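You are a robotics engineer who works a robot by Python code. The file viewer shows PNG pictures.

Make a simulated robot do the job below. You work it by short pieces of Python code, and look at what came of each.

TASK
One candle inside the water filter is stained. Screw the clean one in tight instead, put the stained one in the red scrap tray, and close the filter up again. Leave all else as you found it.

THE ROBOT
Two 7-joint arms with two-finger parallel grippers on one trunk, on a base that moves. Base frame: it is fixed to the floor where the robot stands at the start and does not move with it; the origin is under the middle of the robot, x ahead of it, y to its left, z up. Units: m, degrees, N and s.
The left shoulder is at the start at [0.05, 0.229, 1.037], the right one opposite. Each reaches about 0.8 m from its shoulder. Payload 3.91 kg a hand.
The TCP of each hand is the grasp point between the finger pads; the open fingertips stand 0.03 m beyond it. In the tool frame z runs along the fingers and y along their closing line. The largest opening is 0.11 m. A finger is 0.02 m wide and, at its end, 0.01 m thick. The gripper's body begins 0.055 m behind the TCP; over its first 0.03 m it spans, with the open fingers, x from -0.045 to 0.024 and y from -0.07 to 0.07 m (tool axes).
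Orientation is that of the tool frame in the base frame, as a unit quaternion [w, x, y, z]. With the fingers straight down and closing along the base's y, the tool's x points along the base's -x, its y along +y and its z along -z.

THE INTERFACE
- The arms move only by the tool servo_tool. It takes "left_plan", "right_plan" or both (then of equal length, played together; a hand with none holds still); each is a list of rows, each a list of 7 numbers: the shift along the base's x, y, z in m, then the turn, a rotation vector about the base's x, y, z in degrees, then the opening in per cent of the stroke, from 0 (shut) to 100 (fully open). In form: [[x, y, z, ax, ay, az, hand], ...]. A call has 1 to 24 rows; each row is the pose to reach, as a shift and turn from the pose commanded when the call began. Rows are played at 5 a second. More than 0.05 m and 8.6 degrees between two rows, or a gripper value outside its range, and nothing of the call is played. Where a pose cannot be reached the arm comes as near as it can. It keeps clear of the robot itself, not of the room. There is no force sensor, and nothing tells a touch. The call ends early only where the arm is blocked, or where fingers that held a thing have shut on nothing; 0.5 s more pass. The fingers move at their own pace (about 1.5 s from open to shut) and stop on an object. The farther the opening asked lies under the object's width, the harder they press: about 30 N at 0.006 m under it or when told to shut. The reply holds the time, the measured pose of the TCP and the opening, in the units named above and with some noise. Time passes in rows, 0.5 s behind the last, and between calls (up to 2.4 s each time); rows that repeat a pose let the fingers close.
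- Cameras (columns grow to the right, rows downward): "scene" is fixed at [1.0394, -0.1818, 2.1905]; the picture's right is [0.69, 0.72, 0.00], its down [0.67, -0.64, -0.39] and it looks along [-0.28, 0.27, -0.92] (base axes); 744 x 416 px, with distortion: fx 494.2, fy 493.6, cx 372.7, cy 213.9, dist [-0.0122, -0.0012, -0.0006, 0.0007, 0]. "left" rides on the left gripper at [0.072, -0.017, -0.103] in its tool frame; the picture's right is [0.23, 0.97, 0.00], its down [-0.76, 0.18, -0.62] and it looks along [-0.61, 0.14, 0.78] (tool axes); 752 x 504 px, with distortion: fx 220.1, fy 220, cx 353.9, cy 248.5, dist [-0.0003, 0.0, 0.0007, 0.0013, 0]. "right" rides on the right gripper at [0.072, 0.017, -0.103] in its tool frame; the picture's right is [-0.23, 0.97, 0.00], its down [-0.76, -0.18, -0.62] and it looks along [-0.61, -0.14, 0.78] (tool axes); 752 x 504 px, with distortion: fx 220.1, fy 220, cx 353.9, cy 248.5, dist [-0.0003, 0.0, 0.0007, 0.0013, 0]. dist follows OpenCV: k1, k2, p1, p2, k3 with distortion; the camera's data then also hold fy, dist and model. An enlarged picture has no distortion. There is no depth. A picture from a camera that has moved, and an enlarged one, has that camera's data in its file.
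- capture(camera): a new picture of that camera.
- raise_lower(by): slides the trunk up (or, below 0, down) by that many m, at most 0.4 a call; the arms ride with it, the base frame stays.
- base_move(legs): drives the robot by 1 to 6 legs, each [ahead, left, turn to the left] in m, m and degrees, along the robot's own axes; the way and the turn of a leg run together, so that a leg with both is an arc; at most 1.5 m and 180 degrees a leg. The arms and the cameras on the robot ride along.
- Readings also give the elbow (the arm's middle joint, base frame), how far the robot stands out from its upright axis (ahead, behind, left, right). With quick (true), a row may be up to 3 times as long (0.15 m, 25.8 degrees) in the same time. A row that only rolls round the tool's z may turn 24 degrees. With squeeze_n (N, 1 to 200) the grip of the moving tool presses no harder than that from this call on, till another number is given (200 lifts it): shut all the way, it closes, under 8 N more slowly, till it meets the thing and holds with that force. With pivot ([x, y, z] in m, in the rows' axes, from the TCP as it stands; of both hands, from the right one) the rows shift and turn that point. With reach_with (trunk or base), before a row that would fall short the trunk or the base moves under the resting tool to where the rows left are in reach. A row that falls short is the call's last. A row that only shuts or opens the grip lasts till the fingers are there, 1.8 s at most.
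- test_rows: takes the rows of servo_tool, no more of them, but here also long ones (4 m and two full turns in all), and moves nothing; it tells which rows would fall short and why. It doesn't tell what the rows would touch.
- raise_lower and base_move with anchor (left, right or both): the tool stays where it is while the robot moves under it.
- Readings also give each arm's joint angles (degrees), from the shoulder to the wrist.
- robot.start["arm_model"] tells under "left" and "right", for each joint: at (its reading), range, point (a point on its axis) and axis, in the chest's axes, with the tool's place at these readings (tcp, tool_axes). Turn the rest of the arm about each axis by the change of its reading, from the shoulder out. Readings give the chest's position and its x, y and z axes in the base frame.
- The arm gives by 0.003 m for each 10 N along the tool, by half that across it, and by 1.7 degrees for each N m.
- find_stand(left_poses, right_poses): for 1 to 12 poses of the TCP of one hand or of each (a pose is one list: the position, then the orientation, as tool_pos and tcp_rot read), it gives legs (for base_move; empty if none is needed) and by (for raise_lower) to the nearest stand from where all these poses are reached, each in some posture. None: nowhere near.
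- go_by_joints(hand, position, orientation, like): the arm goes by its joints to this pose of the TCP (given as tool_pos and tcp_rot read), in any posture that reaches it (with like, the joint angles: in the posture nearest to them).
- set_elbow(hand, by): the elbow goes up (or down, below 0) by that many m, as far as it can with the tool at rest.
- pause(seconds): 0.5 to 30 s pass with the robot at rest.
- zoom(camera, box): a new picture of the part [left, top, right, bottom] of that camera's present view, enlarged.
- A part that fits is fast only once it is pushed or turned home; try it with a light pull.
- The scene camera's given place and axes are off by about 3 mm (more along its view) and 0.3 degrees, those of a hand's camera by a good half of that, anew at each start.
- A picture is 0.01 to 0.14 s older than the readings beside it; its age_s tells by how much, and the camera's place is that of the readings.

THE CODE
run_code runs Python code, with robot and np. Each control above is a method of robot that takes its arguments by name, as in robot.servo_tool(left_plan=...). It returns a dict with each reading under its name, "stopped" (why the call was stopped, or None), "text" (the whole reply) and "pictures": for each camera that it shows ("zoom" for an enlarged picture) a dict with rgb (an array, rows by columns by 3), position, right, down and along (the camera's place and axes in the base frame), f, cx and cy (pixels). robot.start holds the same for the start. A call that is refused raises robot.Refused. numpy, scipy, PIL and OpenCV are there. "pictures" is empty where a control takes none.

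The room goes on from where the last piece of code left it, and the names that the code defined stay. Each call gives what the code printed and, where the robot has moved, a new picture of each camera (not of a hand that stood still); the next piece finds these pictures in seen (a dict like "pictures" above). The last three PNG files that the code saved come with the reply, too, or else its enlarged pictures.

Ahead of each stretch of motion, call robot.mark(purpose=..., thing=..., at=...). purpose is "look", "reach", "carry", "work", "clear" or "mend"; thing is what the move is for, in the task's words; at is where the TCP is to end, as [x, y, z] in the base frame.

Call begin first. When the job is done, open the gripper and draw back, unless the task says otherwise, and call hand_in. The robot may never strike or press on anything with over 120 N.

Request:
begin()

```text
The code runs in /workdir/runs/start0.
clock: 0.0
left_tool_pos: [0.4384, 0.375, 1.2512]
left_tcp_rot: [0.001, 0.0, 1.0, 0.0]
left_finger_gap: 0.11
left_joint angles: [149.5, -3.0, 126.5, 44.6, -151.3, -115.2, -35.6]
left_elbow: [0.2157, 0.2325, 1.2961]
right_tool_pos: [0.416, -0.0136, 1.182]
right_tcp_rot: [0.0, 0.0, 1.0, 0.0]
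right_finger_gap: 0.11
right_joint angles: [129.2, 7.5, -84.2, 63.2, -57.4, 115.2, -114.7]
right_elbow: [0.2897, -0.2528, 1.2376]
trunk travel left (down, up): [-0.257, 0.246]
robot x, y, heading: [0.0008, -0.0015, 0.2]
stands out: [0.486, 0.295, 0.445, 0.315]
chest position: [0.0002, -0.0012, 1.0371]
chest axes: [[1.0, 0.0, 0.0], [0.0, 1.0, 0.0], [0.0, 0.0, 1.0]]
at 0 s; pictures: scene, right, left
```

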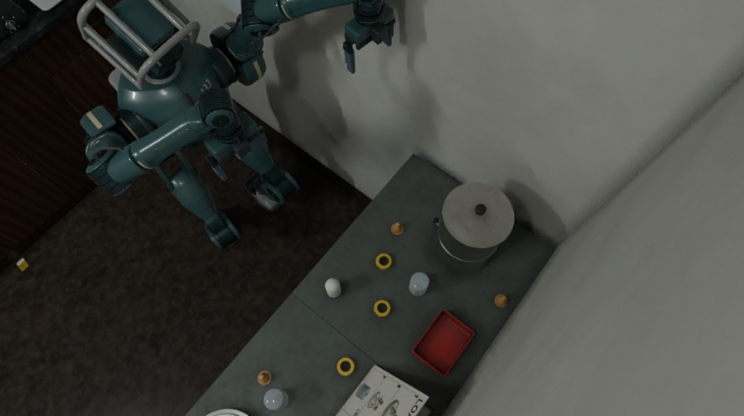

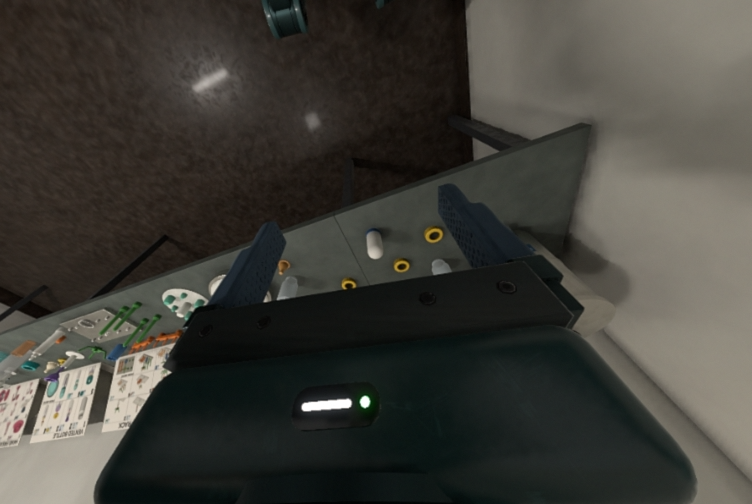

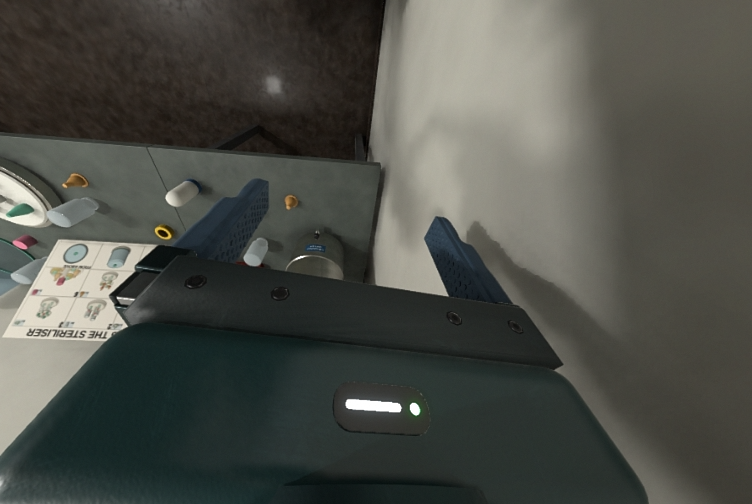

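```python
import numpy as np, cv2, json
from PIL import Image
print({k:v for k,v in robot.start.items() if k not in('pictures','text')})
for c,p in robot.start['pictures'].items():
    print(c,{k:v for k,v in p.items() if k!='rgb'})
z1=robot.zoom(camera='scene',box=[410,165,540,285])
z2=robot.zoom(camera='scene',box=[300,240,420,330])
z3=robot.zoom(camera='left',box=[260,200,380,290])
for z in (z1,z2,z3):
    print({k:(v if k!='rgb' else v.shape) for k,v in z['pictures']['zoom'].items()})
```

```text
{'stopped': None, 'clock': 0.0, 'left_tool_pos': [0.4384, 0.375, 1.2512], 'left_tcp_rot': [0.001, 0.0, 1.0, 0.0], 'left_finger_gap': 0.11, 'left_joint angles': [149.5, -3.0, 126.5, 44.6, -151.3, -115.2, -35.6], 'left_elbow': [0.2157, 0.2325, 1.2961], 'right_tool_pos': [0.416, -0.0136, 1.182], 'right_tcp_rot': [0.0, 0.0, 1.0, 0.0], 'right_finger_gap': 0.11, 'right_joint angles': [129.2, 7.5, -84.2, 63.2, -57.4, 115.2, -114.7], 'right_elbow': [0.2897, -0.2528, 1.2376], 'trunk travel left (down, up)': [-0.257, 0.246], 'robot x, y, heading': [0.0008, -0.0015, 0.2], 'stands out': [0.486, 0.295, 0.445, 0.315], 'chest position': [0.0002, -0.0012, 1.0371], 'chest axes': [[1.0, 0.0, 0.0], [0.0, 1.0, 0.0], [0.0, 0.0, 1.0]], 'arm_model': {'left': {'at': [149.51, -2.97, 126.5, 44.58, -151.3, -115.17, -35.62], 'range': [[-66.0, 170.0], [-23.0, 147.0], [-147.0, 147.0], [2.0, 144.0], [-164.0, 164.0], [-115.0, 115.0], [-172.0, 172.0]], 'point': [[0.05, 0.1646, 0.0], [0.05, 0.229, 0.0], [0.0971, 0.2242, 0.08], [0.2177, 0.229, 0.2615], [0.2879, 0.2674, 0.3183], [0.4379, 0.3748, 0.4052], [0.438, 0.3749, 0.3502]], 'axis': [[0.0, -1.0, 0.0], [-0.8617, 0.0, 0.5074], [-0.5067, 0.0518, -0.8606], [-0.6771, 0.5941, 0.4344], [-0.7355, -0.5266, -0.4263], [0.5821, -0.8131, 0.0], [-0.0009, -0.0006, 1.0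]], 'slides': [False, False, False, False, False, False, False], 'tcp': [0.4381, 0.3749, 0.2152], 'tool_axes': [[-1.0, 0.0003, -0.0009], [0.0003, 1.0, 0.0006], [0.0009, 0.0006, -1.0]]}, 'right': {'at': [129.19, 7.5, -84.18, 63.2, -57.45, 115.16, -114.73], 'range': [[-66.0, 170.0], [-23.0, 147.0], [-147.0, 147.0], [2.0, 144.0], [-164.0, 164.0], [-115.0, 115.0], [-172.0, 172.0]], 'point': [[0.05, -0.1646, 0.0], [0.05, -0.229, 0.0], [0.1215, -0.2411, 0.0583], [0.289, -0.2497, 0.1974], [0.3387, -0.1821, 0.248], [0.4161, -0.0145, 0.3349], [0.4161, -0.0144, 0.2799]], 'axis': [[0.0, -1.0, 0.0], [0.6319, 0.0, -0.7751], [0.7685, -0.1305, 0.6265], [-0.6389, -0.1005, 0.7627], [0.3791, 0.8216, 0.4258], [-0.908, 0.4189, 0.0001], [0.0002, 0.0006, -1.0]], 'slides': [False, False, False, False, False, False, False], 'tcp': [0.4161, -0.0144, 0.1449], 'tool_axes': [[-1.0, 0.0006, -0.0002], [0.0006, 1.0, 0.0006], [0.0002, 0.0006, -1.0]]}}}
scene {'position': array([ 1.0394, -0.1818,  2.1905]), 'right': array([0.6895, 0.7243, 0.    ]), 'down': array([ 0.6676, -0.6356, -0.3877]), 'along': array([-0.2808,  0.2673, -0.9218]), 'f': 494.2, 'cx': 372.7, 'cy': 213.9, 'fy': 493.6, 'dist': array([-0.0122, -0.0012, -0.0006,  0.0007,  0.    ]), 'model': 'radial', 'age_s': 0.017}
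right {'position': array([0.3442, 0.0025, 1.284 ]), 'right': array([ 0.2271,  0.9739, -0.    ]), 'down': array([ 0.7613, -0.1774,  0.6237]), 'along': array([ 0.6074, -0.1416, -0.7816]), 'f': 220.1, 'cx': 353.9, 'cy': 248.5, 'fy': 220.0, 'dist': array([-0.0003,  0.    ,  0.0007,  0.0013,  0.    ]), 'model': 'radial', 'age_s': 0.016}
left {'position': array([0.366 , 0.3582, 1.3576]), 'right': array([-2.270e-01,  9.739e-01,  7.000e-04]), 'down': array([0.7613, 0.177 , 0.6238]), 'along': array([ 0.6074,  0.1422, -0.7816]), 'f': 220.1, 'cx': 353.9, 'cy': 248.5, 'fy': 220.0, 'dist': array([-0.0003,  0.    ,  0.0007,  0.0013,  0.    ]), 'model': 'radial', 'age_s': 0.014}
{'position': array([ 1.0394, -0.1818,  2.1905]), 'right': array([0.6895, 0.7243, 0.    ]), 'down': array([ 0.6676, -0.6356, -0.3877]), 'along': array([-0.2808,  0.2673, -0.9218]), 'f': 1712.6, 'cx': 17.1, 'cy': 169.5, 'age_s': 0.017, 'rgb': (417, 744, 3)}
{'position': array([ 1.0394, -0.1818,  2.1905]), 'right': array([0.6895, 0.7243, 0.    ]), 'down': array([ 0.6676, -0.6356, -0.3877]), 'along': array([-0.2808,  0.2673, -0.9218]), 'f': 2281.3, 'cx': 430.9, 'cy': -120.8, 'age_s': 0.017, 'rgb': (417, 744, 3)}
{'position': array([0.366 , 0.3582, 1.3576]), 'right': array([-2.270e-01,  9.739e-01,  7.000e-04]), 'down': array([0.7613, 0.177 , 0.6238]), 'along': array([ 0.6074,  0.1422, -0.7816]), 'f': 1229.6, 'cx': 565.9, 'cy': 271.5, 'age_s': 0.014, 'rgb': (503, 752, 3)}
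at 0 s; pictures: 002_zoom.png, 003_zoom.png, 004_zoom.png
```

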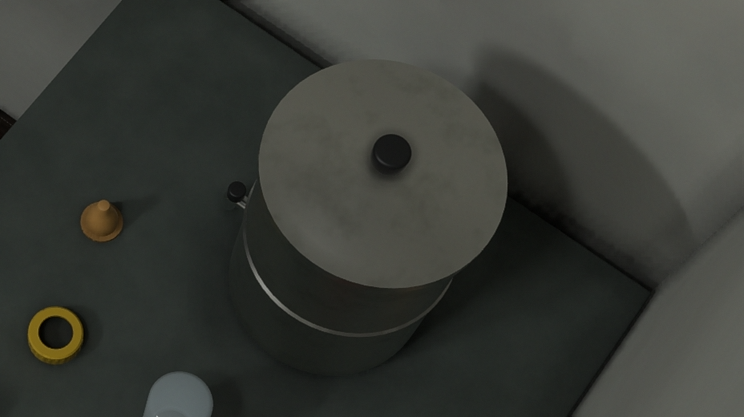

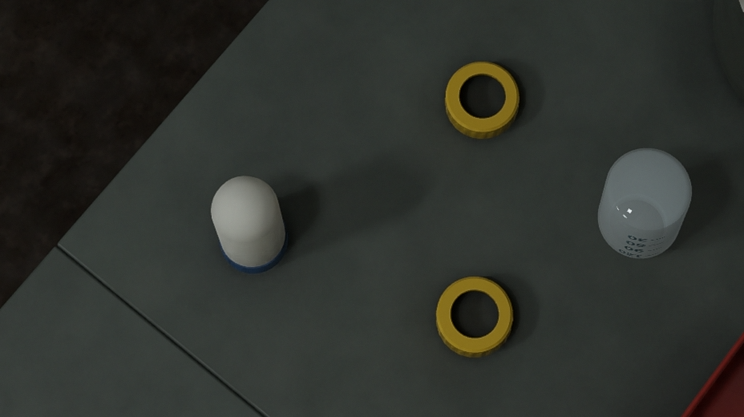

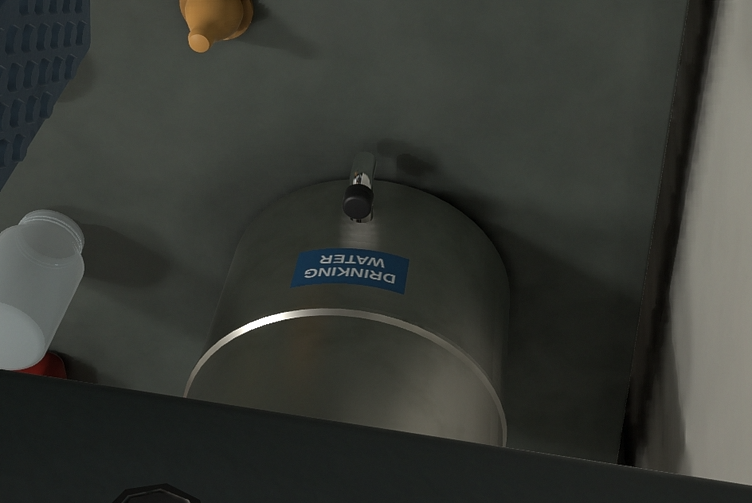

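```python
def ray(p,uv):
    u,v=uv
    fy=p.get('fy',p['f'])
    if 'dist' in p:
        K=np.array([[p['f'],0,p['cx']],[0,fy,p['cy']],[0,0,1]])
        x,y=cv2.undistortPoints(np.array([[[u,v]]],float),K,np.array(p['dist'],float))[0,0]
    else:
        x,y=(u-p['cx'])/p['f'],(v-p['cy'])/fy
    d=np.array(p['along'])+x*np.array(p['right'])+y*np.array(p['down'])
    return np.array(p['position'],float),d/np.linalg.norm(d)
def onz(p,uv,z):
    o,d=ray(p,uv); return o+d*(z-o[2])/d[2]
def tri(*obs):
    A=np.zeros((3,3));b=np.zeros(3);rs=[]
    for p,uv in obs:
        o,d=ray(p,uv);M=np.eye(3)-np.outer(d,d);A+=M;b+=M@o;rs.append((o,M))
    X=np.linalg.solve(A,b)
    return X,[round(float(np.linalg.norm(M@(X-o))),4) for o,M in rs]
def proj(p,X):
    X=np.atleast_2d(np.array(X,float))-np.array(p['position'])
    z=X@np.array(p['along']);x=X@np.array(p['right'])/z;y=X@np.array(p['down'])/z
    if 'dist' in p:
        k1,k2,p1,p2,k3=p['dist'];r2=x*x+y*y
        s=1+k1*r2+k2*r2**2+k3*r2**3
        x,y=x*s+2*p1*x*y+p2*(r2+2*x*x),y*s+p1*(r2+2*y*y)+2*p2*x*y
    return np.stack([p['f']*x+p['cx'],p.get('fy',p['f'])*y+p['cy']],1)
def Z(cam,box): return robot.zoom(camera=cam,box=list(map(int,box)))['pictures']['zoom']
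np.set_printoptions(precision=4,suppress=True)
S0=robot.start['pictures']
zf=z1['pictures']['zoom'];zc=z2['pictures']['zoom'];zlf=z3['pictures']['zoom']
zrc=Z('right',[330,205,456,289])
zlc=Z('left',[120,150,246,234])
zt=Z('scene',[385,295,515,385])
```

```text
at 0 s; pictures: 005_zoom.png, 006_zoom.png, 007_zoom.png
```

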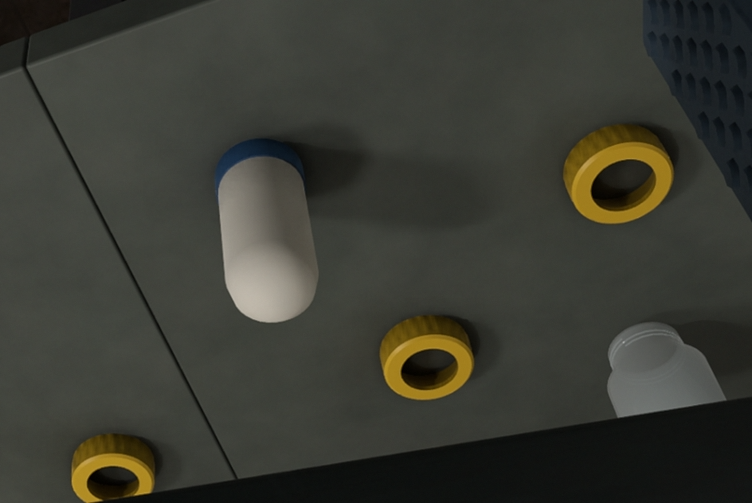

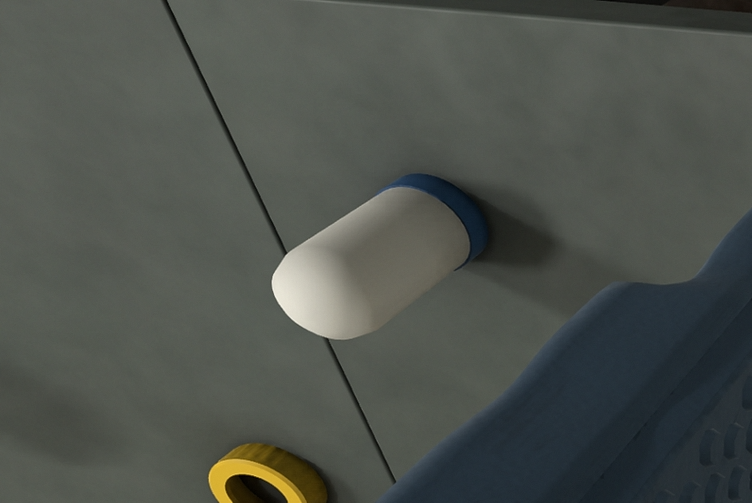

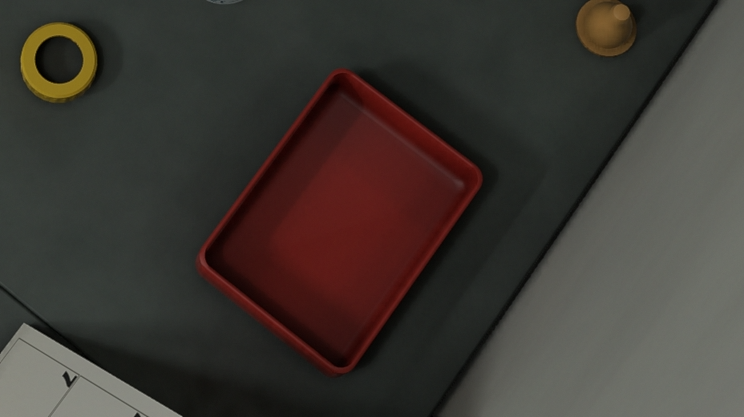

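```python
print('seam corner',tri((zc,(58,244)),(zrc,(26,66))))
print('ring1 top',tri((zc,(482,96)),(zrc,(623,183))))
print('ring2 top',tri((zc,(474,314)),(zrc,(428,368))))
print('table corner',tri((S0['scene'],(414,154)),(S0['right'],(590,125)),(S0['left'],(381,165))))
print('candle dome c',tri((zc,(244,208)),(zrc,(272,276)),(zlc,(335,283))))
print('teat tip',tri((zf,(104,205)),(zlf,(199,43))))
print('tap knob',tri((zf,(236,189)),(zlf,(357,207))))
```

```text
seam corner (array([ 0.6244, -0.115 ,  0.7686]), [0.0017, 0.0017])
ring1 top (array([0.7424, 0.1438, 0.7794]), [0.0027, 0.0027])
ring2 top (array([0.8402, 0.0425, 0.7802]), [0.002, 0.002])
table corner (array([0.5409, 0.4768, 0.7523]), [0.0066, 0.0045, 0.0035])
candle dome c (array([ 0.7066, -0.0234,  0.8438]), [0.002, 0.0015, 0.0011])
teat tip (array([0.6937, 0.2489, 0.8084]), [0.0019, 0.0019])
tap knob (array([0.7655, 0.338 , 0.8218]), [0.0014, 0.0014])
at 0 s; pictures: none, as the robot has not moved
```

```python
from scipy.optimize import least_squares
def fitcirc(obs,x0,fixz=None):
    def res(q):
        z=q[2] if fixz is None else fixz
        r=[]
        for p,pts in obs:
            for uv in pts:
                X=onz(p,uv,z); r.append(np.hypot(X[0]-q[0],X[1]-q[1])-q[3])
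        return r
    s=least_squares(res,x0); 
    if fixz is not None: s.x[2]=fixz
    return s.x,np.std(s.fun)
print('band',fitcirc([(zf,[(245,237),(253,266),(275,299),(310,323),(350,334),(400,328),(435,304),(450,282)]),(zlf,[(187,392),(205,357),(240,330),(280,317),(330,312),(390,324),(440,348),(480,383),(503,430)])],[.88,.33,.9,.1]))
for z in (1.0,1.02,1.04,1.06):
    print('lid',fitcirc([(zf,[(259,160),(280,103),(330,66),(375,59),(440,72),(490,118),(508,180),(490,240),(450,276),(395,288),(330,272),(280,228)])],[.88,.33,.9,.1],z), onz(zf,(392,151),z+0.04))
print('bottom',fitcirc([(zlf,[(240,238),(270,203),(320,182),(400,183),(460,208),(500,250)])],[.88,.33,.9,.1],0.765))
def topview(p,z,x0,x1,y0,y1,s=1000):
    xs=np.arange(x1,x0,-1/s);ys=np.arange(y1,y0,-1/s)
    X,Y=np.meshgrid(xs,ys,indexing='ij')
    uv=proj(p,np.stack([X.ravel(),Y.ravel(),np.full(X.size,z)],1)).astype(np.float32)
    im=cv2.remap(np.ascontiguousarray(p['rgb']),uv[:,0].reshape(X.shape),uv[:,1].reshape(X.shape),cv2.INTER_CUBIC)
    im=np.clip((im/255.)**0.65*255,0,255).astype(np.uint8)
    for x in np.arange(np.ceil(x0*10)/10,x1,0.1):
        r=int((x1-x)*s);cv2.line(im,(0,r),(im.shape[1],r),(0,200,255),1);cv2.putText(im,'%.1f'%x,(2,r-2),0,.45,(255,255,0),1)
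    for y in np.arange(np.ceil(y0*10)/10,y1,0.1):
        c=int((y1-y)*s);cv2.line(im,(c,0),(c,im.shape[0]),(0,200,255),1);cv2.putText(im,'%.1f'%y,(c+2,12),0,.45,(255,255,0),1)
    return im
Image.fromarray(topview(S0['scene'],0.765,0.45,1.25,-0.45,0.7)).save('top.png')
im=S0['scene']['rgb'];Image.fromarray(np.clip((im/255.)**0.55*255,0,255).astype(np.uint8)).resize((1488,832),Image.LANCZOS).save('sc.png')
im=S0['right']['rgb'];Image.fromarray(np.clip((im/255.)**0.6*255,0,255).astype(np.uint8)).resize((1504,1008),Image.LANCZOS).save('r.png')
```

```text
band (array([0.8699, 0.3525, 0.8873, 0.0862]), np.float64(0.0015397153217203243))
lid (array([0.8676, 0.3639, 1.    , 0.0939]), np.float64(0.0008051779583162214)) [0.8675 0.3607 1.04  ]
lid (array([0.8705, 0.3547, 1.02  , 0.0924]), np.float64(0.0007916512394987523)) [0.8705 0.3513 1.06  ]
lid (array([0.8734, 0.3455, 1.04  , 0.0908]), np.float64(0.0007781245200506096)) [0.8735 0.3419 1.08  ]
lid (array([0.8763, 0.3364, 1.06  , 0.0892]), np.float64(0.0007645978008088618)) [0.8765 0.3324 1.1   ]
bottom (array([0.8717, 0.3525, 0.765 , 0.088 ]), np.float64(0.00023648532588034906))
at 0 s; pictures: top.png, sc.png, r.png
```

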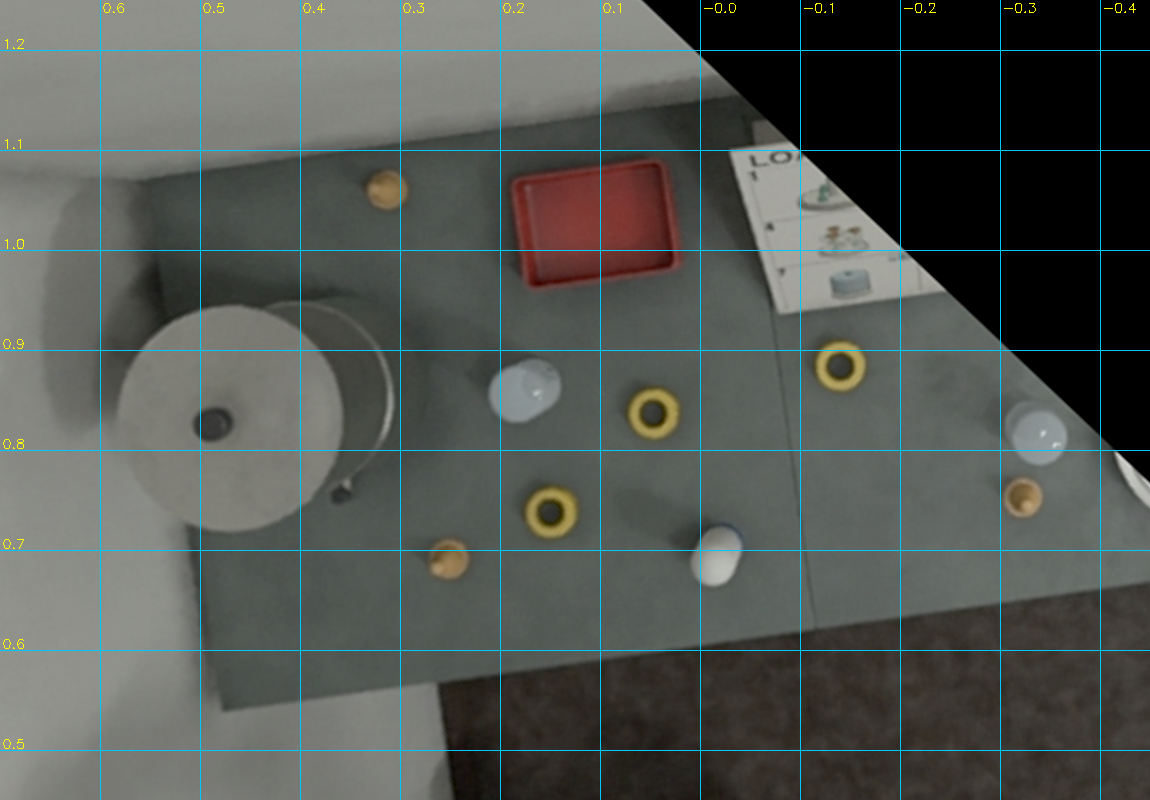

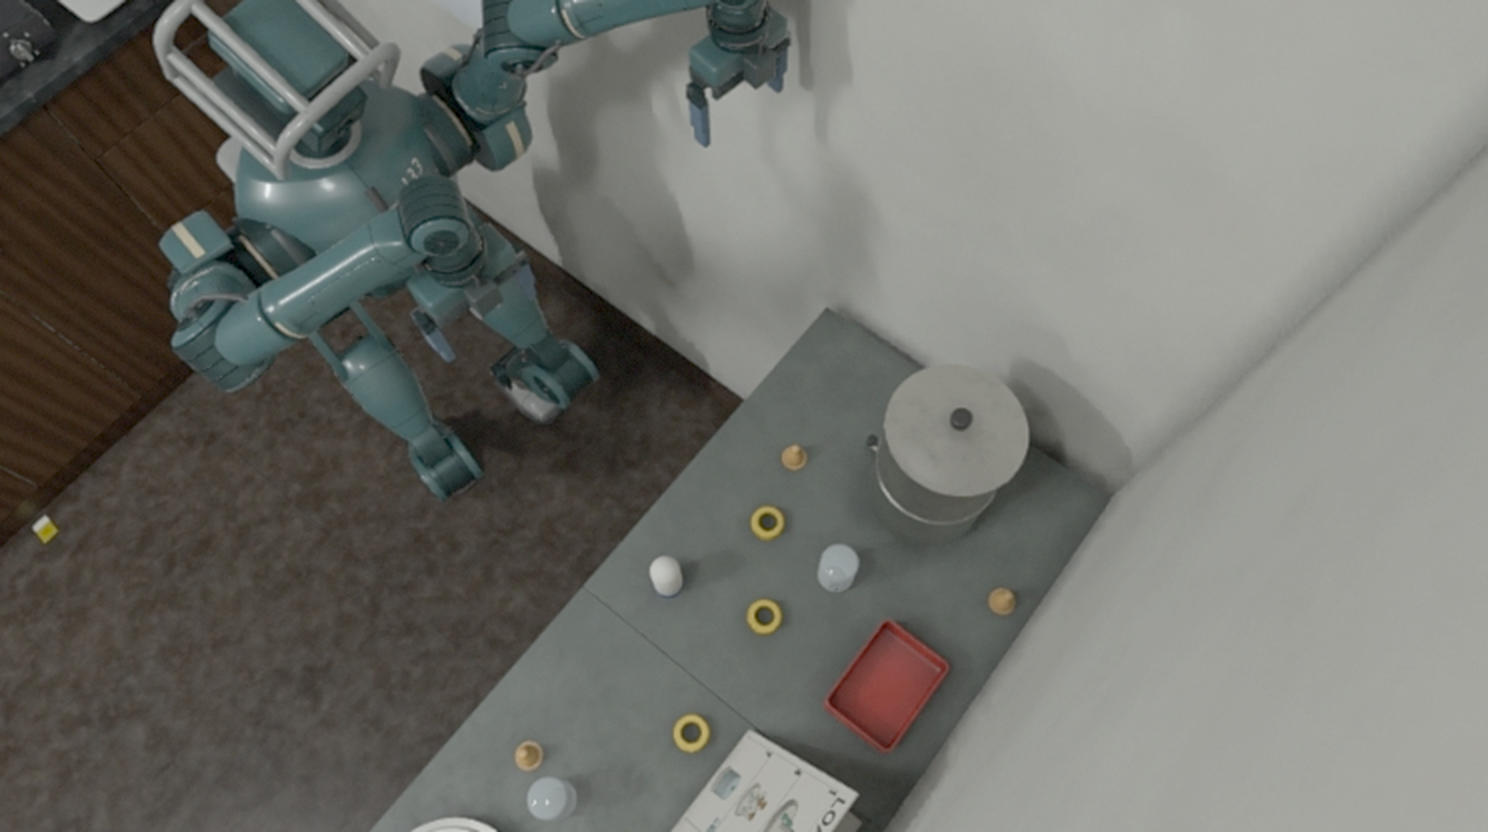

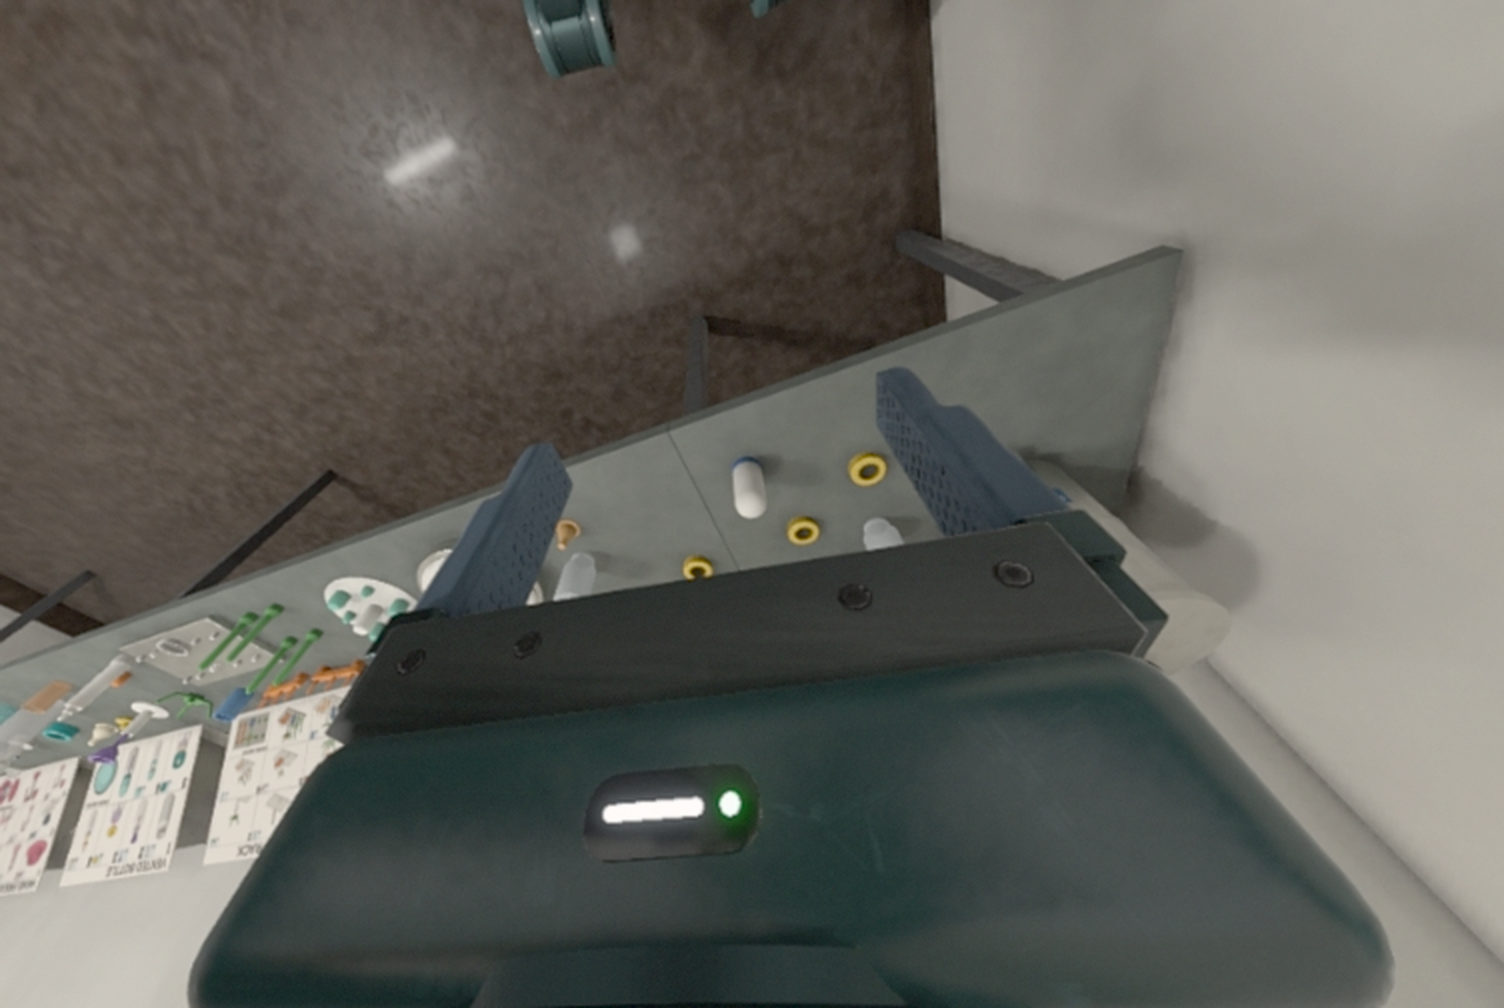

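```python
for uv in [(465,5),(468,80),(472,155)]: print('wall/floor r',onz(S0['right'],uv,0))
for uv in [(385,5),(378,70),(370,130)]: print('wall/floor l',onz(S0['left'],uv,0))
for uv in [(245,108),(300,148),(370,199)]: print('wall/floor s',onz(S0['scene'],uv,0))
print('wheel',tri((S0['scene'],(223,233)),(S0['right'],(285,15))), tri((S0['scene'],(283,186)),(S0['right'],(382,2))))
print('table leg foot',onz(S0['right'],(350,160),0),onz(S0['right'],(452,120),0),onz(S0['left'],(258,128),0),onz(S0['left'],(360,135),0))
zr=Z('scene',[60,20,340,260])
im=zr['rgb'];Image.fromarray(np.clip((im/255.)**0.5*255,0,255).astype(np.uint8)).resize((1488,834),Image.LANCZOS).save('rob.png')
zk=Z('scene',[450,185,510,235])
im=zk['rgb'];Image.fromarray(np.clip((im/255.)**0.5*255,0,255).astype(np.uint8)).save('knob.png')
zrl=Z('right',[520,225,650,345])
Image.fromarray(zrl['rgb']).save('rl.png')
D=[0,0,1,0]
print(robot.find_stand(left_poses=[[.871,.352,1.04]+D,[.871,.352,.96]+D,[.871,.352,1.15]+D])['text'])
print(robot.find_stand(left_poses=[[.871,.352,1.04]+D],right_poses=[[.871,.352,.96]+D,[.871,.352,1.15]+D,[1.02,.1,.85]+D,[.707,-.023,.84]+D])['text'])
print(robot.test_rows(left_plan=[[0.05,-0.05,-0.05,0,0,0,100]]))
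```

```text
wall/floor r [0.2376 0.4777 0.    ]
wall/floor r [0.4883 0.5103 0.    ]
wall/floor r [0.8416 0.5612 0.    ]
wall/floor l [0.1182 0.4338 0.    ]
wall/floor l [0.3281 0.468  0.    ]
wall/floor l [0.5851 0.5011 0.    ]
wall/floor s [-0.535   0.3833  0.    ]
wall/floor s [-0.1476  0.4365  0.    ]
wall/floor s [0.306  0.4982 0.    ]
wheel (array([ 0.1921, -0.1409,  0.4815]), [0.001, 0.001]) (array([0.2441, 0.1063, 0.5835]), [0.0186, 0.0186])
table leg foot [ 0.7132 -0.1065  0.    ] [0.6395 0.4455 0.    ] [ 0.7144 -0.1016  0.    ] [0.6218 0.4535 0.    ]
legs: [[0.375, 0.075, 0.0]]
by: 0.1
legs: None
by: None
{'stopped': None, 'text': 'every row is in reach', 'every row is in reach': '', 'pictures': {}}
at 0 s; pictures: scene, rob.png, knob.png, rl.png
```

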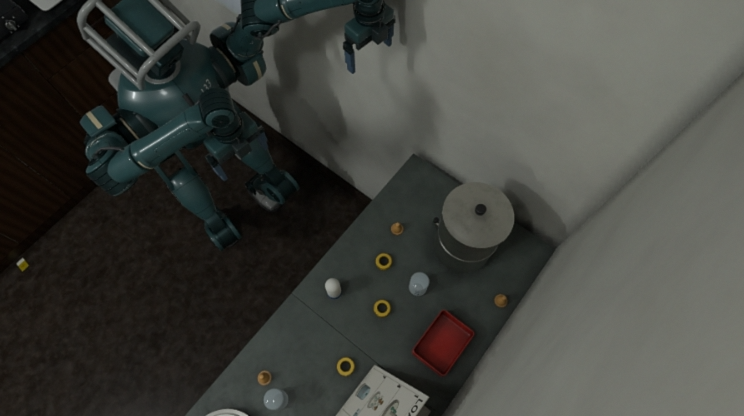

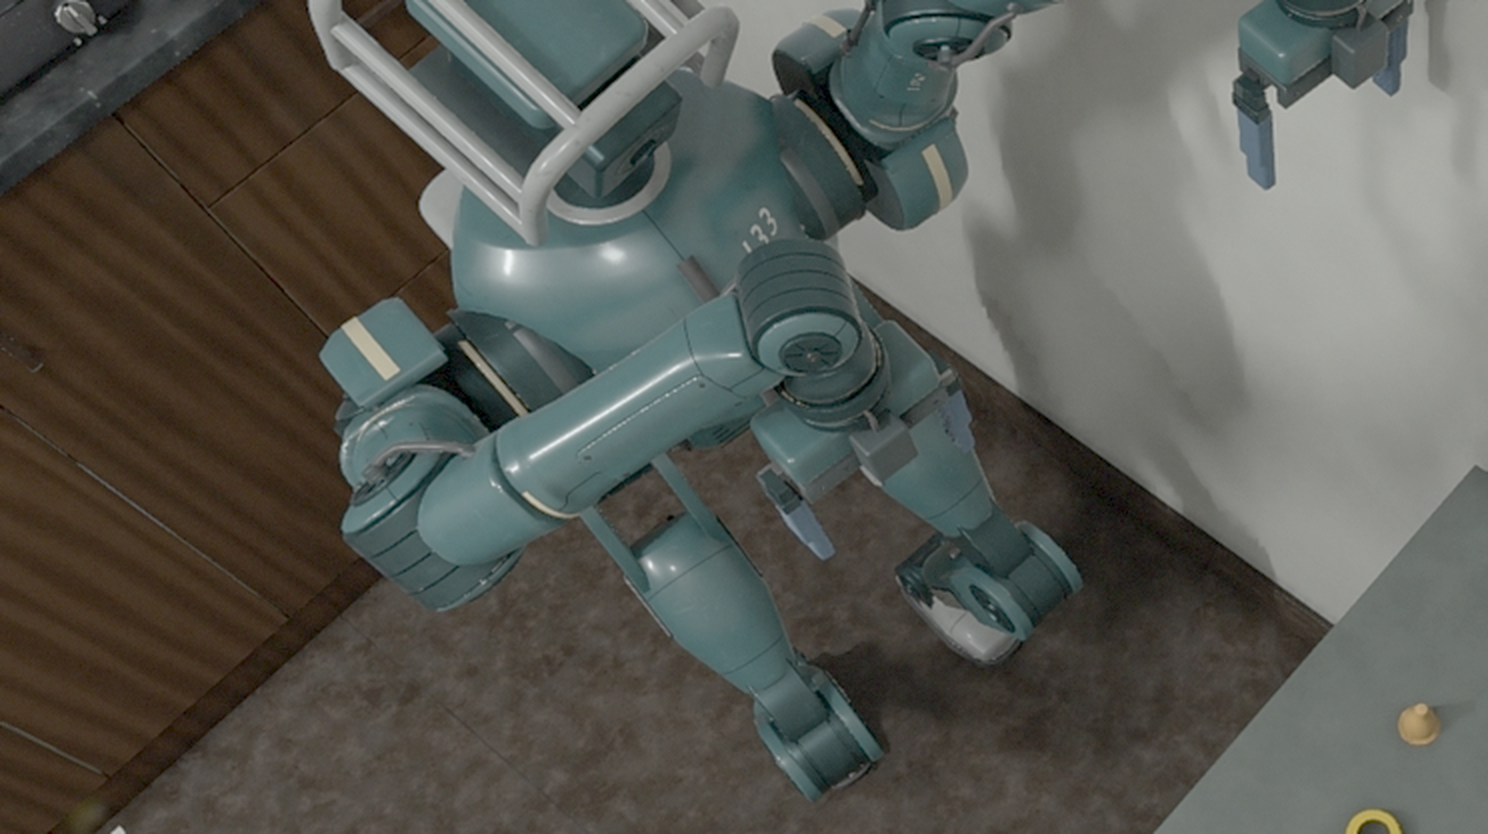

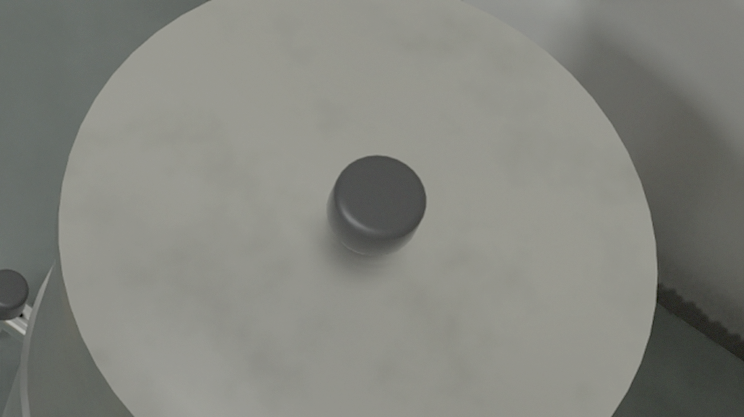

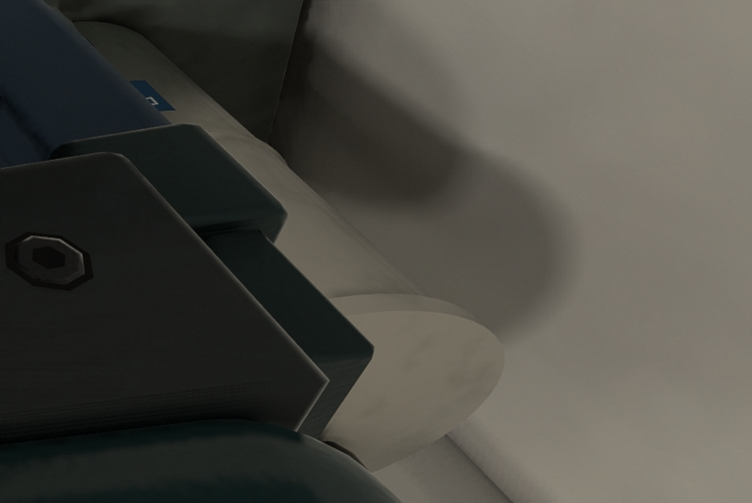

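```python
def mirror(p):
    q=dict(p);m=np.array([1,-1,1.])
    for k in('position','right','down','along'): q[k]=np.array(p[k])*m
    return q
zrm=mirror(zr)
h=lambda a,b:(a/2,b/2)
print('knee',tri((zr,h(822,735)),(zrm,h(1030,580))))
print('thigh low',tri((zr,h(765,680)),(zrm,h(968,525))))
print('belly pts',[ (lambda o,d:o+d*(0-o[1])/d[1])(*ray(zr,h(*uv))) for uv in [(690,262),(715,295),(745,420),(720,445)]])
zb=Z('scene',[130,110,300,255])
im=zb['rgb'];Image.fromarray(np.clip((im/255.)**0.45*255,0,255).astype(np.uint8)).resize((1488,834),Image.LANCZOS).save('rob.png')
from scipy.spatial.transform import Rotation as Rot
AM=robot.start['arm_model']
def fk(side,q):
    m=AM[side];R=np.eye(3);t=np.zeros(3);pts=[]
    for i in range(7):
        p=np.array(m['point'][i]);a=np.array(m['axis'][i]);a=a/np.linalg.norm(a)
        pts.append(R@p+t)
        Ri=Rot.from_rotvec(a*np.radians(q[i]-m['at'][i])).as_matrix()
        t=R@(p-Ri@p)+t;R=R@Ri
    return R@np.array(m['tcp'])+t,R@np.array(m['tool_axes']).T,pts
def ik(side,P,Rt,stand,q0,w=1e-4):
    x,y,hd,cz=stand;Rc=Rot.from_euler('z',hd,degrees=True).as_matrix();c=np.array([x,y,cz])
    Pl=Rc.T@(np.array(P)-c);Rl=Rc.T@Rt
    rg=np.array(AM[side]['range']);q0=np.clip(q0,rg[:,0]+.01,rg[:,1]-.01)
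    def res(q):
        p,R,_=fk(side,q)
        return np.r_[p-Pl,0.2*Rot.from_matrix(R@Rl.T).as_rotvec(),w*np.radians(q-q0)]
    s=least_squares(res,q0,bounds=(rg[:,0],rg[:,1]))
    p,R,pts=fk(side,s.x)
    return s.x,np.linalg.norm(s.fun[:6]),Rc@pts[3]+c
Rz=lambda a:Rot.from_euler('z',a,degrees=True).as_matrix()
Ry=lambda a:Rot.from_euler('y',a,degrees=True).as_matrix()
RD=np.diag([-1.,1,-1])
T8=Rz(8)
uv2=lambda u,v:(T8@np.array([u,v,0]))[:2]
qL=np.array(robot.start['left_joint angles']);qR=np.array(robot.start['right_joint angles'])
for (u,v,cz) in [(.38,-.06,1.037),(.38,-.06,1.137),(.42,-.06,1.137),(.42,-.06,1.2)]:
    st=(*uv2(u,v),8,cz);print('stand',np.array(st))
    for n,P in [('cand',[.87,.352,.97]),('cand far',[.91,.352,.97]),('up',[.87,.352,1.12]),('tray',[1.01,.125,.85]),('clean',[.707,-.023,.84])]:
        q,e,el=ik('left',P,RD,st,qL);print(' ',n,q.round(0),round(e,4),T8.T@el)
    q,e,el=ik('right',[.871,.352,1.045],Rz(55)@Ry(-40)@RD,st,qR);print('  lid',q.round(0),round(e,4),T8.T@el)
```

```text
knee (array([ 0.2214, -0.1359,  0.5314]), [0.0049, 0.0049])
thigh low (array([ 0.0926, -0.1406,  0.47  ]), [0.0017, 0.0017])
belly pts [array([0.165, 0.   , 1.161]), array([0.1838, 0.    , 1.1396]), array([0.0222, 0.    , 0.7708]), array([-0.2024,  0.    ,  0.4469])]
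stand [ 0.3847 -0.0065  8.      1.037 ]
  cand [ 132.  -20.  139.   78. -137.  -75.  -42.] 0.0 [0.6591 0.076  1.2251]
  cand far [ 127.  -16.  139.   65. -139.  -78.  -35.] 0.0 [0.6806 0.0967 1.2057]
  up [ 139.  -14.  135.   57. -143.  -97.  -34.] 0.0 [0.64   0.1072 1.2574]
  tray [  92.  -21.  125.    7. -124.  -87.    6.] 0.0035 [0.7262 0.0754 1.0386]
  clean [  83.  -23.  147.    2. -126. -115.   18.] 0.2257 [0.7156 0.0579 0.9857]
  lid [ 110.  -23.  -90.   43.  -87.   58. -156.] 0.018 [ 0.6902 -0.1494  1.1335]
stand [ 0.3847 -0.0065  8.      1.137 ]
  cand [ 124.  -19.  143.   83. -133.  -61.  -44.] 0.0 [0.6842 0.0796 1.2916]
  cand far [ 119.  -16.  142.   70. -135.  -66.  -38.] 0.0 [0.701  0.0938 1.269 ]
  up [ 136.  -19.  138.   73. -140.  -81.  -39.] 0.0 [0.6487 0.0827 1.34  ]
  tray [  82.  -21.  116.    7. -117.  -77.    6.] 0.0091 [0.7225 0.0766 1.0882]
  clean [  70.  -23.  147.    2. -133. -102.   14.] 0.2068 [0.6955 0.0579 1.0201]
  lid [  97.  -23.  -90.   47. -101.   54. -151.] 0.0099 [ 0.7054 -0.1494  1.1717]
stand [ 0.4243 -0.001   8.      1.137 ]
  cand [ 129.  -22.  145.   94. -131.  -57.  -50.] 0.0 [0.7063 0.0658 1.3102]
  cand far [ 125.  -20.  143.   83. -133.  -61.  -44.] 0.0 [0.7228 0.0756 1.2915]
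  up [ 142.  -21.  140.   85. -141.  -77.  -43.] 0.0 [0.661  0.0674 1.36  ]
  tray [  88.  -23.  147.   18. -146.  -76.    5.] 0.0168 [0.7587 0.0579 1.1087]
  clean [ 104.  -23.  147.  125.  -81.  -86. -107.] 0.2832 [0.7548 0.0579 1.1922]
  lid [ 103.  -23.  -96.   55.  -97.   54. -142.] 0.0 [ 0.7411 -0.1496  1.1971]
stand [ 0.4243 -0.001   8.      1.2   ]
  cand [ 122.  -20.  147.   94. -127.  -50.  -52.] 0.0 [0.7286 0.0737 1.3434]
  cand far [ 116.  -21.  141.   83. -125.  -57.  -48.] 0.0 [0.7414 0.07   1.3141]
  up [ 138.  -22.  142.   91. -137.  -69.  -46.] 0.0 [0.6777 0.0628 1.4052]
  tray [  82.  -23.  147.   18. -147.  -68.    5.] 0.0065 [0.7542 0.0579 1.1419]
  clean [  59.  -23.  147.    2. -136.  -94.   12.] 0.2123 [0.7096 0.0579 1.0365]
  lid [  95.  -23.  -99.   56. -105.   51. -139.] 0.0 [ 0.7469 -0.1498  1.221 ]
at 0 s; pictures: rob.png
```

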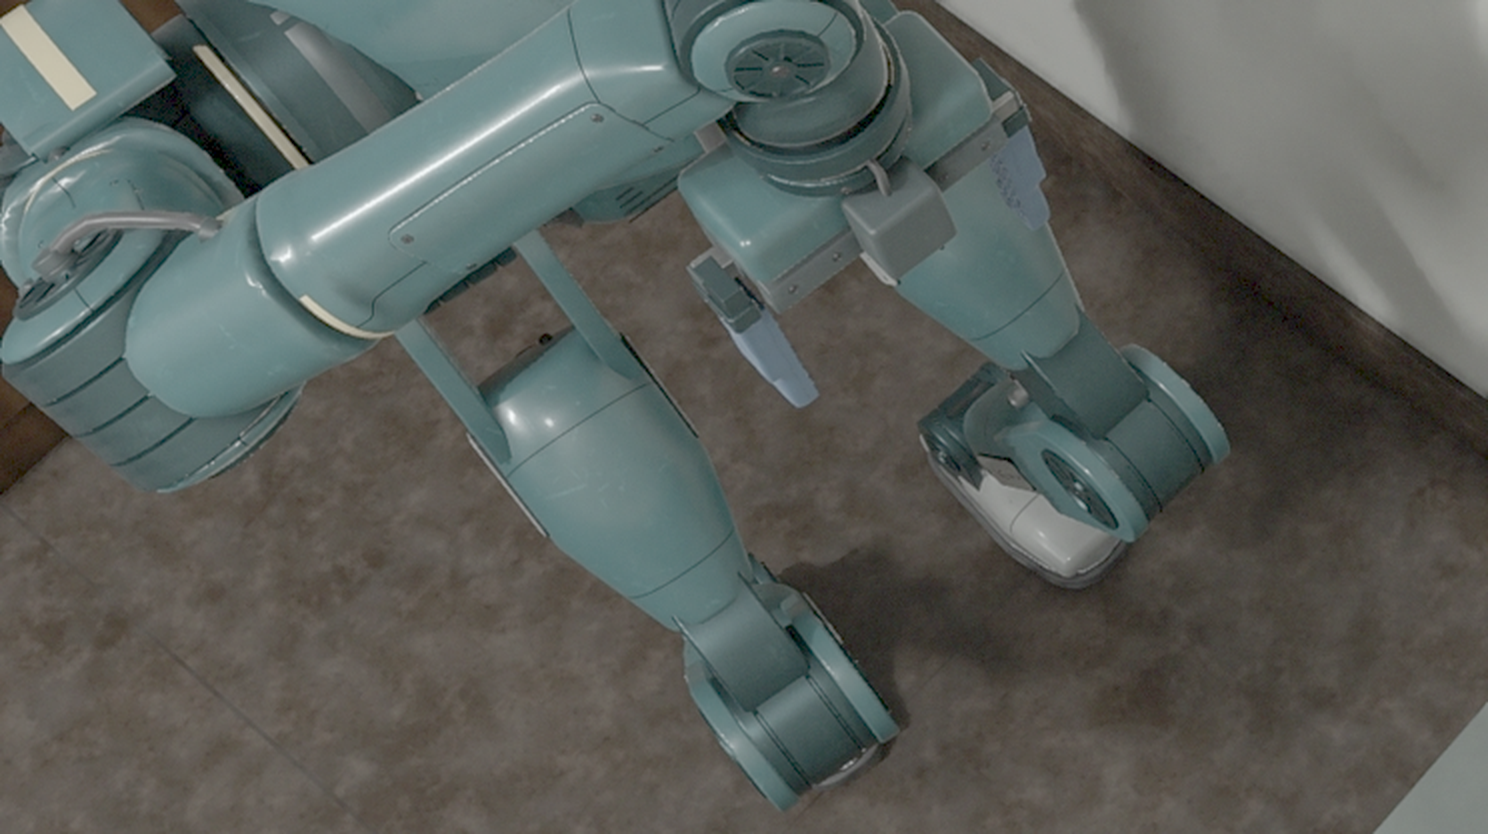

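```python
def show(p,name,g=0.55,s=1):
    im=Image.fromarray(np.clip((p['rgb']/255.)**g*255,0,255).astype(np.uint8))
    if s!=1: im=im.resize((im.width*s,im.height*s),Image.LANCZOS)
    im.save(name)
zkn=Z('right',[240,0,400,107]);show(zkn,'a.png')
zlg=Z('right',[300,100,540,260]);show(zlg,'b.png')
zll=Z('left',[180,80,390,220]);show(zll,'c.png')
```

```text
at 0 s; pictures: a.png, b.png, c.png
```

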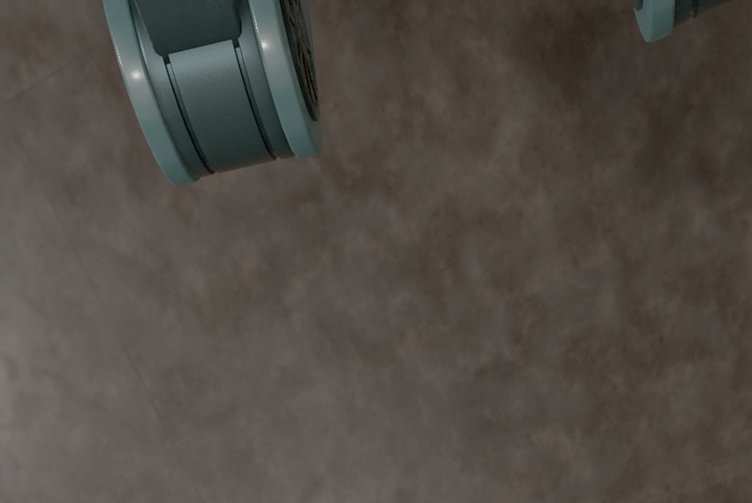

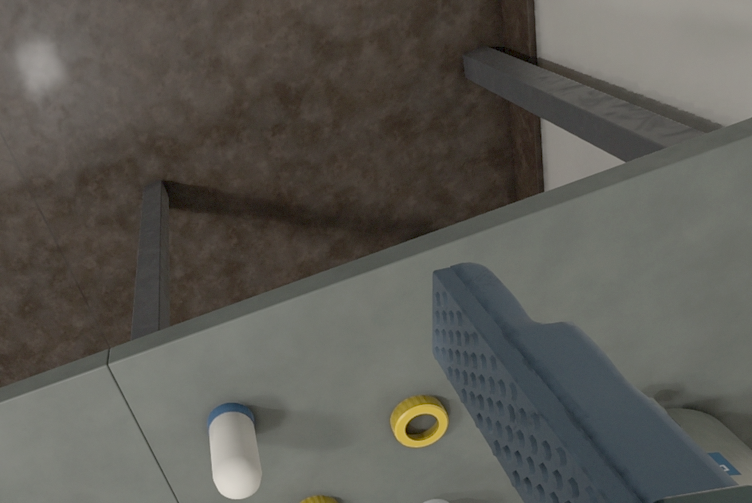

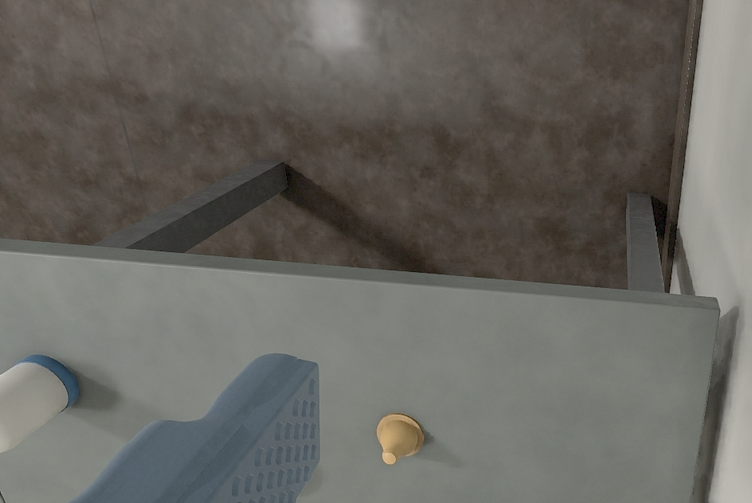

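```python
print('knee',tri((zkn,(165,55)),(zb,h(752,710))),tri((zkn,(238,40)),(zb,h(806,670))))
print('knee front',onz(zkn,(180,185),0.42),onz(zkn,(310,157),0.42),onz(zkn,(655,42),0.42))
X,e=tri((zlg,(162,182)),(zll,(285,163)));print('leg',X,e,T8.T@X)
print(T8.T@onz(zlg,(146,187),0),T8.T@onz(zlg,(162,182),0),T8.T@onz(zlg,(463,56),0))
# reach of wrist point over j3 (redundancy)
def wrist_solutions(side,P,zt,stand):
    x,y,hd,cz=stand;Rc=Rz(hd);c=np.array([x,y,cz])
    zt=Rc.T@np.array(zt,float);W=Rc.T@(np.array(P)-c)-0.19*zt
    rg=np.array(AM[side]['range']);out=[];sg=1 if side=='left' else -1
    q=np.array([60,0,60.])
    for j3 in range(20,148,14):
        f=lambda v:fk(side,[v[0],v[1],sg*j3,v[2],0,0,0])[2]
        s=least_squares(lambda v:f(v)[5]-W,q,method='lm');q=s.x
        pts=f(q);fa=pts[5]-pts[4];fa/=np.linalg.norm(fa);j6=np.degrees(np.arccos(fa@zt))
        if np.linalg.norm(s.fun)<1e-3 and -20<q[1] and 18<q[2]<140 and j6<110 and q[0]<165:
            out.append((j3,*q.round(0),round(j6),*(T8.T@(Rc@pts[3]+c)).round(2)))
    return out
for (u,v,hd,cz) in [(.40,-.08,8,1.14),(.42,-.10,8,1.14),(.42,-.06,8,1.14),(.42,-.10,14,1.14)]:
    st=(*uv2(u,v),hd,cz);print('stand',u,v,hd,cz)
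    for n,P in [('cand',[.87,.352,.97]),('up',[.87,.352,1.12]),('tray',[1.0,.135,.85]),('clean',[.707,-.023,.84]),('clean up',[.707,-.023,.95])]:
        o=wrist_solutions('left',P,[0,0,-1],st);print(' ',n,len(o),np.array(o[0]) if o else '',np.array(o[-1]) if o else '')
    o=wrist_solutions('right',[.871,.352,1.045],(Rz(70)@Ry(-45)@RD)[:,2],st);print('  lid',len(o),np.array(o[0]) if o else '',np.array(o[-1]) if o else '')
```

```text
knee (array([ 0.1833, -0.1607,  0.4951]), [0.0008, 0.0008]) (array([ 0.1886, -0.1195,  0.5023]), [0.0011, 0.0011])
knee front [ 0.22   -0.1924  0.42  ] [ 0.2265 -0.1105  0.42  ] [0.2268 0.1001 0.42  ]
leg [ 0.7009 -0.0951 -0.0015] [0.0026, 0.0026] [ 0.6809 -0.1917 -0.0015]
[ 0.6808 -0.2223  0.    ] [ 0.6831 -0.1923  0.    ] [0.6761 0.3324 0.    ]
stand 0.4 -0.08 8 1.14
  cand 1 [146.   127.   -16.    88.    57.     0.7    0.08   1.31] [146.   127.   -16.    88.    57.     0.7    0.08   1.31]
  up 1 [146.   142.   -13.    79.    75.     0.65   0.09   1.37] [146.   142.   -13.    79.    75.     0.65   0.09   1.37]
  tray 0  
  clean 0  
  clean up 0  
  lid 0  
stand 0.42 -0.1 8 1.14
  cand 1 [146.   130.   -14.    92.    55.     0.71   0.07   1.32] [146.   130.   -14.    92.    55.     0.71   0.07   1.32]
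  up 2 [132.   138.   -20.    83.    79.     0.68   0.04   1.35] [146.   145.   -12.    83.    73.     0.66   0.08   1.38]
  tray 0  
  clean 0  
  clean up 0  
  lid 0  
stand 0.42 -0.06 8 1.14
  cand 0  
  up 1 [146.   145.   -18.    85.    74.     0.65   0.08   1.37] [146.   145.   -18.    85.    74.     0.65   0.08   1.37]
  tray 0  
  clean 0  
  clean up 0  
  lid 3 [ 76.    86.   -18.    59.    57.     0.76  -0.17   1.13] [104.   106.   -18.    59.    38.     0.75  -0.17   1.21]
stand 0.42 -0.1 14 1.14
  cand 0  
  up 1 [146.   140.   -17.    77.    77.     0.66   0.07   1.36] [146.   140.   -17.    77.    77.     0.66   0.07   1.36]
  tray 0  
  clean 0  
  clean up 0  
  lid 3 [ 76.    87.   -18.    55.    57.     0.77  -0.18   1.13] [104.   104.   -18.    55.    40.     0.76  -0.18   1.21]
at 0 s; pictures: none, as the robot has not moved
```

```python
def stand_from(us,vs,phi,cz):
    c=np.array([us,vs,0])-Rz(phi)@np.array([.05,.229,0]);return (*uv2(c[0],c[1]),8+phi,cz)
spot=[*uv2(.705,.29),.79]
print('spot',spot)
for a in [(.49,-.02,-35,1.14),(.49,-.02,-45,1.14),(.48,-.04,-35,1.14),(.49,-.02,-40,1.2)]:
    st=stand_from(*a);print('stand',a,np.array(st))
    for n,P in [('cand',[.87,.352,.97]),('far up',[.90,.38,1.12]),('tray',[1.015,.105,.85]),('clean',[.707,-.023,.85]),('clean up',[.707,-.023,1.0]),('spot',spot),('spot up',spot[:2]+[1.1])]:
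        o=wrist_solutions('left',P,[0,0,-1],st);print(' ',n,len(o),np.array(o[0]) if o else '',np.array(o[-1]) if o else '')
```

```text
spot [np.float64(0.657778789184388), np.float64(0.3852947761119015), 0.79]
stand (0.49, -0.02, -35, 1.14) [  0.3395  -0.133  -27.       1.14  ]
  cand 5 [ 62.   -38.    71.    81.   109.     0.63   0.25   1.07] [ 118.   -131.     71.     81.     81.      0.61    0.26    1.2 ]
  far up 4 [ 76.   115.    34.    57.   101.     0.78   0.01   1.25] [118.   154.    38.    57.    79.     0.7    0.08   1.35]
  tray 8 [ 48.    53.    11.    64.   107.     0.74  -0.1    0.97] [146.   108.    18.    64.    51.     0.78  -0.1    1.21]
  clean 0  
  clean up 0  
  spot 0  
  spot up 0  
stand (0.49, -0.02, -45, 1.14) [  0.3103  -0.1044 -37.       1.14  ]
  cand 2 [ 90.   -81.    65.    81.    98.     0.61   0.26   1.12] [ 104.   -118.     63.     81.     81.      0.61    0.26    1.2 ]
  far up 0  
  tray 8 [ 48.    48.    21.    64.   109.     0.73  -0.08   0.96] [146.   111.    29.    64.    50.     0.78  -0.08   1.22]
  clean 0  
  clean up 0  
  spot 0  
  spot up 0  
stand (0.48, -0.04, -35, 1.14) [  0.3324  -0.1541 -27.       1.14  ]
  cand 5 [ 62.   -39.    73.    75.   107.     0.62   0.23   1.08] [ 118.   -130.     73.     75.     83.      0.61    0.24    1.19]
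  far up 5 [ 76.   117.    39.    48.   101.     0.77   0.02   1.25] [132.   163.    48.    48.    84.     0.68   0.12   1.32]
  tray 10 [ 20.    43.    29.    60.   110.     0.73  -0.03   0.96] [146.   107.    21.    60.    53.     0.78  -0.1    1.21]
  clean 0  
  clean up 0  
  spot 0  
  spot up 0  
stand (0.49, -0.02, -40, 1.2) [  0.3243  -0.1193 -32.       1.2   ]
  cand 5 [ 62.   -43.    64.    81.   102.     0.62   0.25   1.1 ] [ 118.   -165.     64.     81.     55.      0.66    0.21    1.32]
  far up 2 [118.   -97.    80.    63.   109.     0.66   0.24   1.21] [ 132.   -123.     76.     63.    102.      0.65    0.24    1.25]
  tray 10 [ 20.    35.    31.    58.   102.     0.72  -0.     1.  ] [146.    98.    23.    58.    49.     0.79  -0.1    1.22]
  clean 0  
  clean up 0  
  spot 0  
  spot up 0
at 0 s; pictures: none, as the robot has not moved
```

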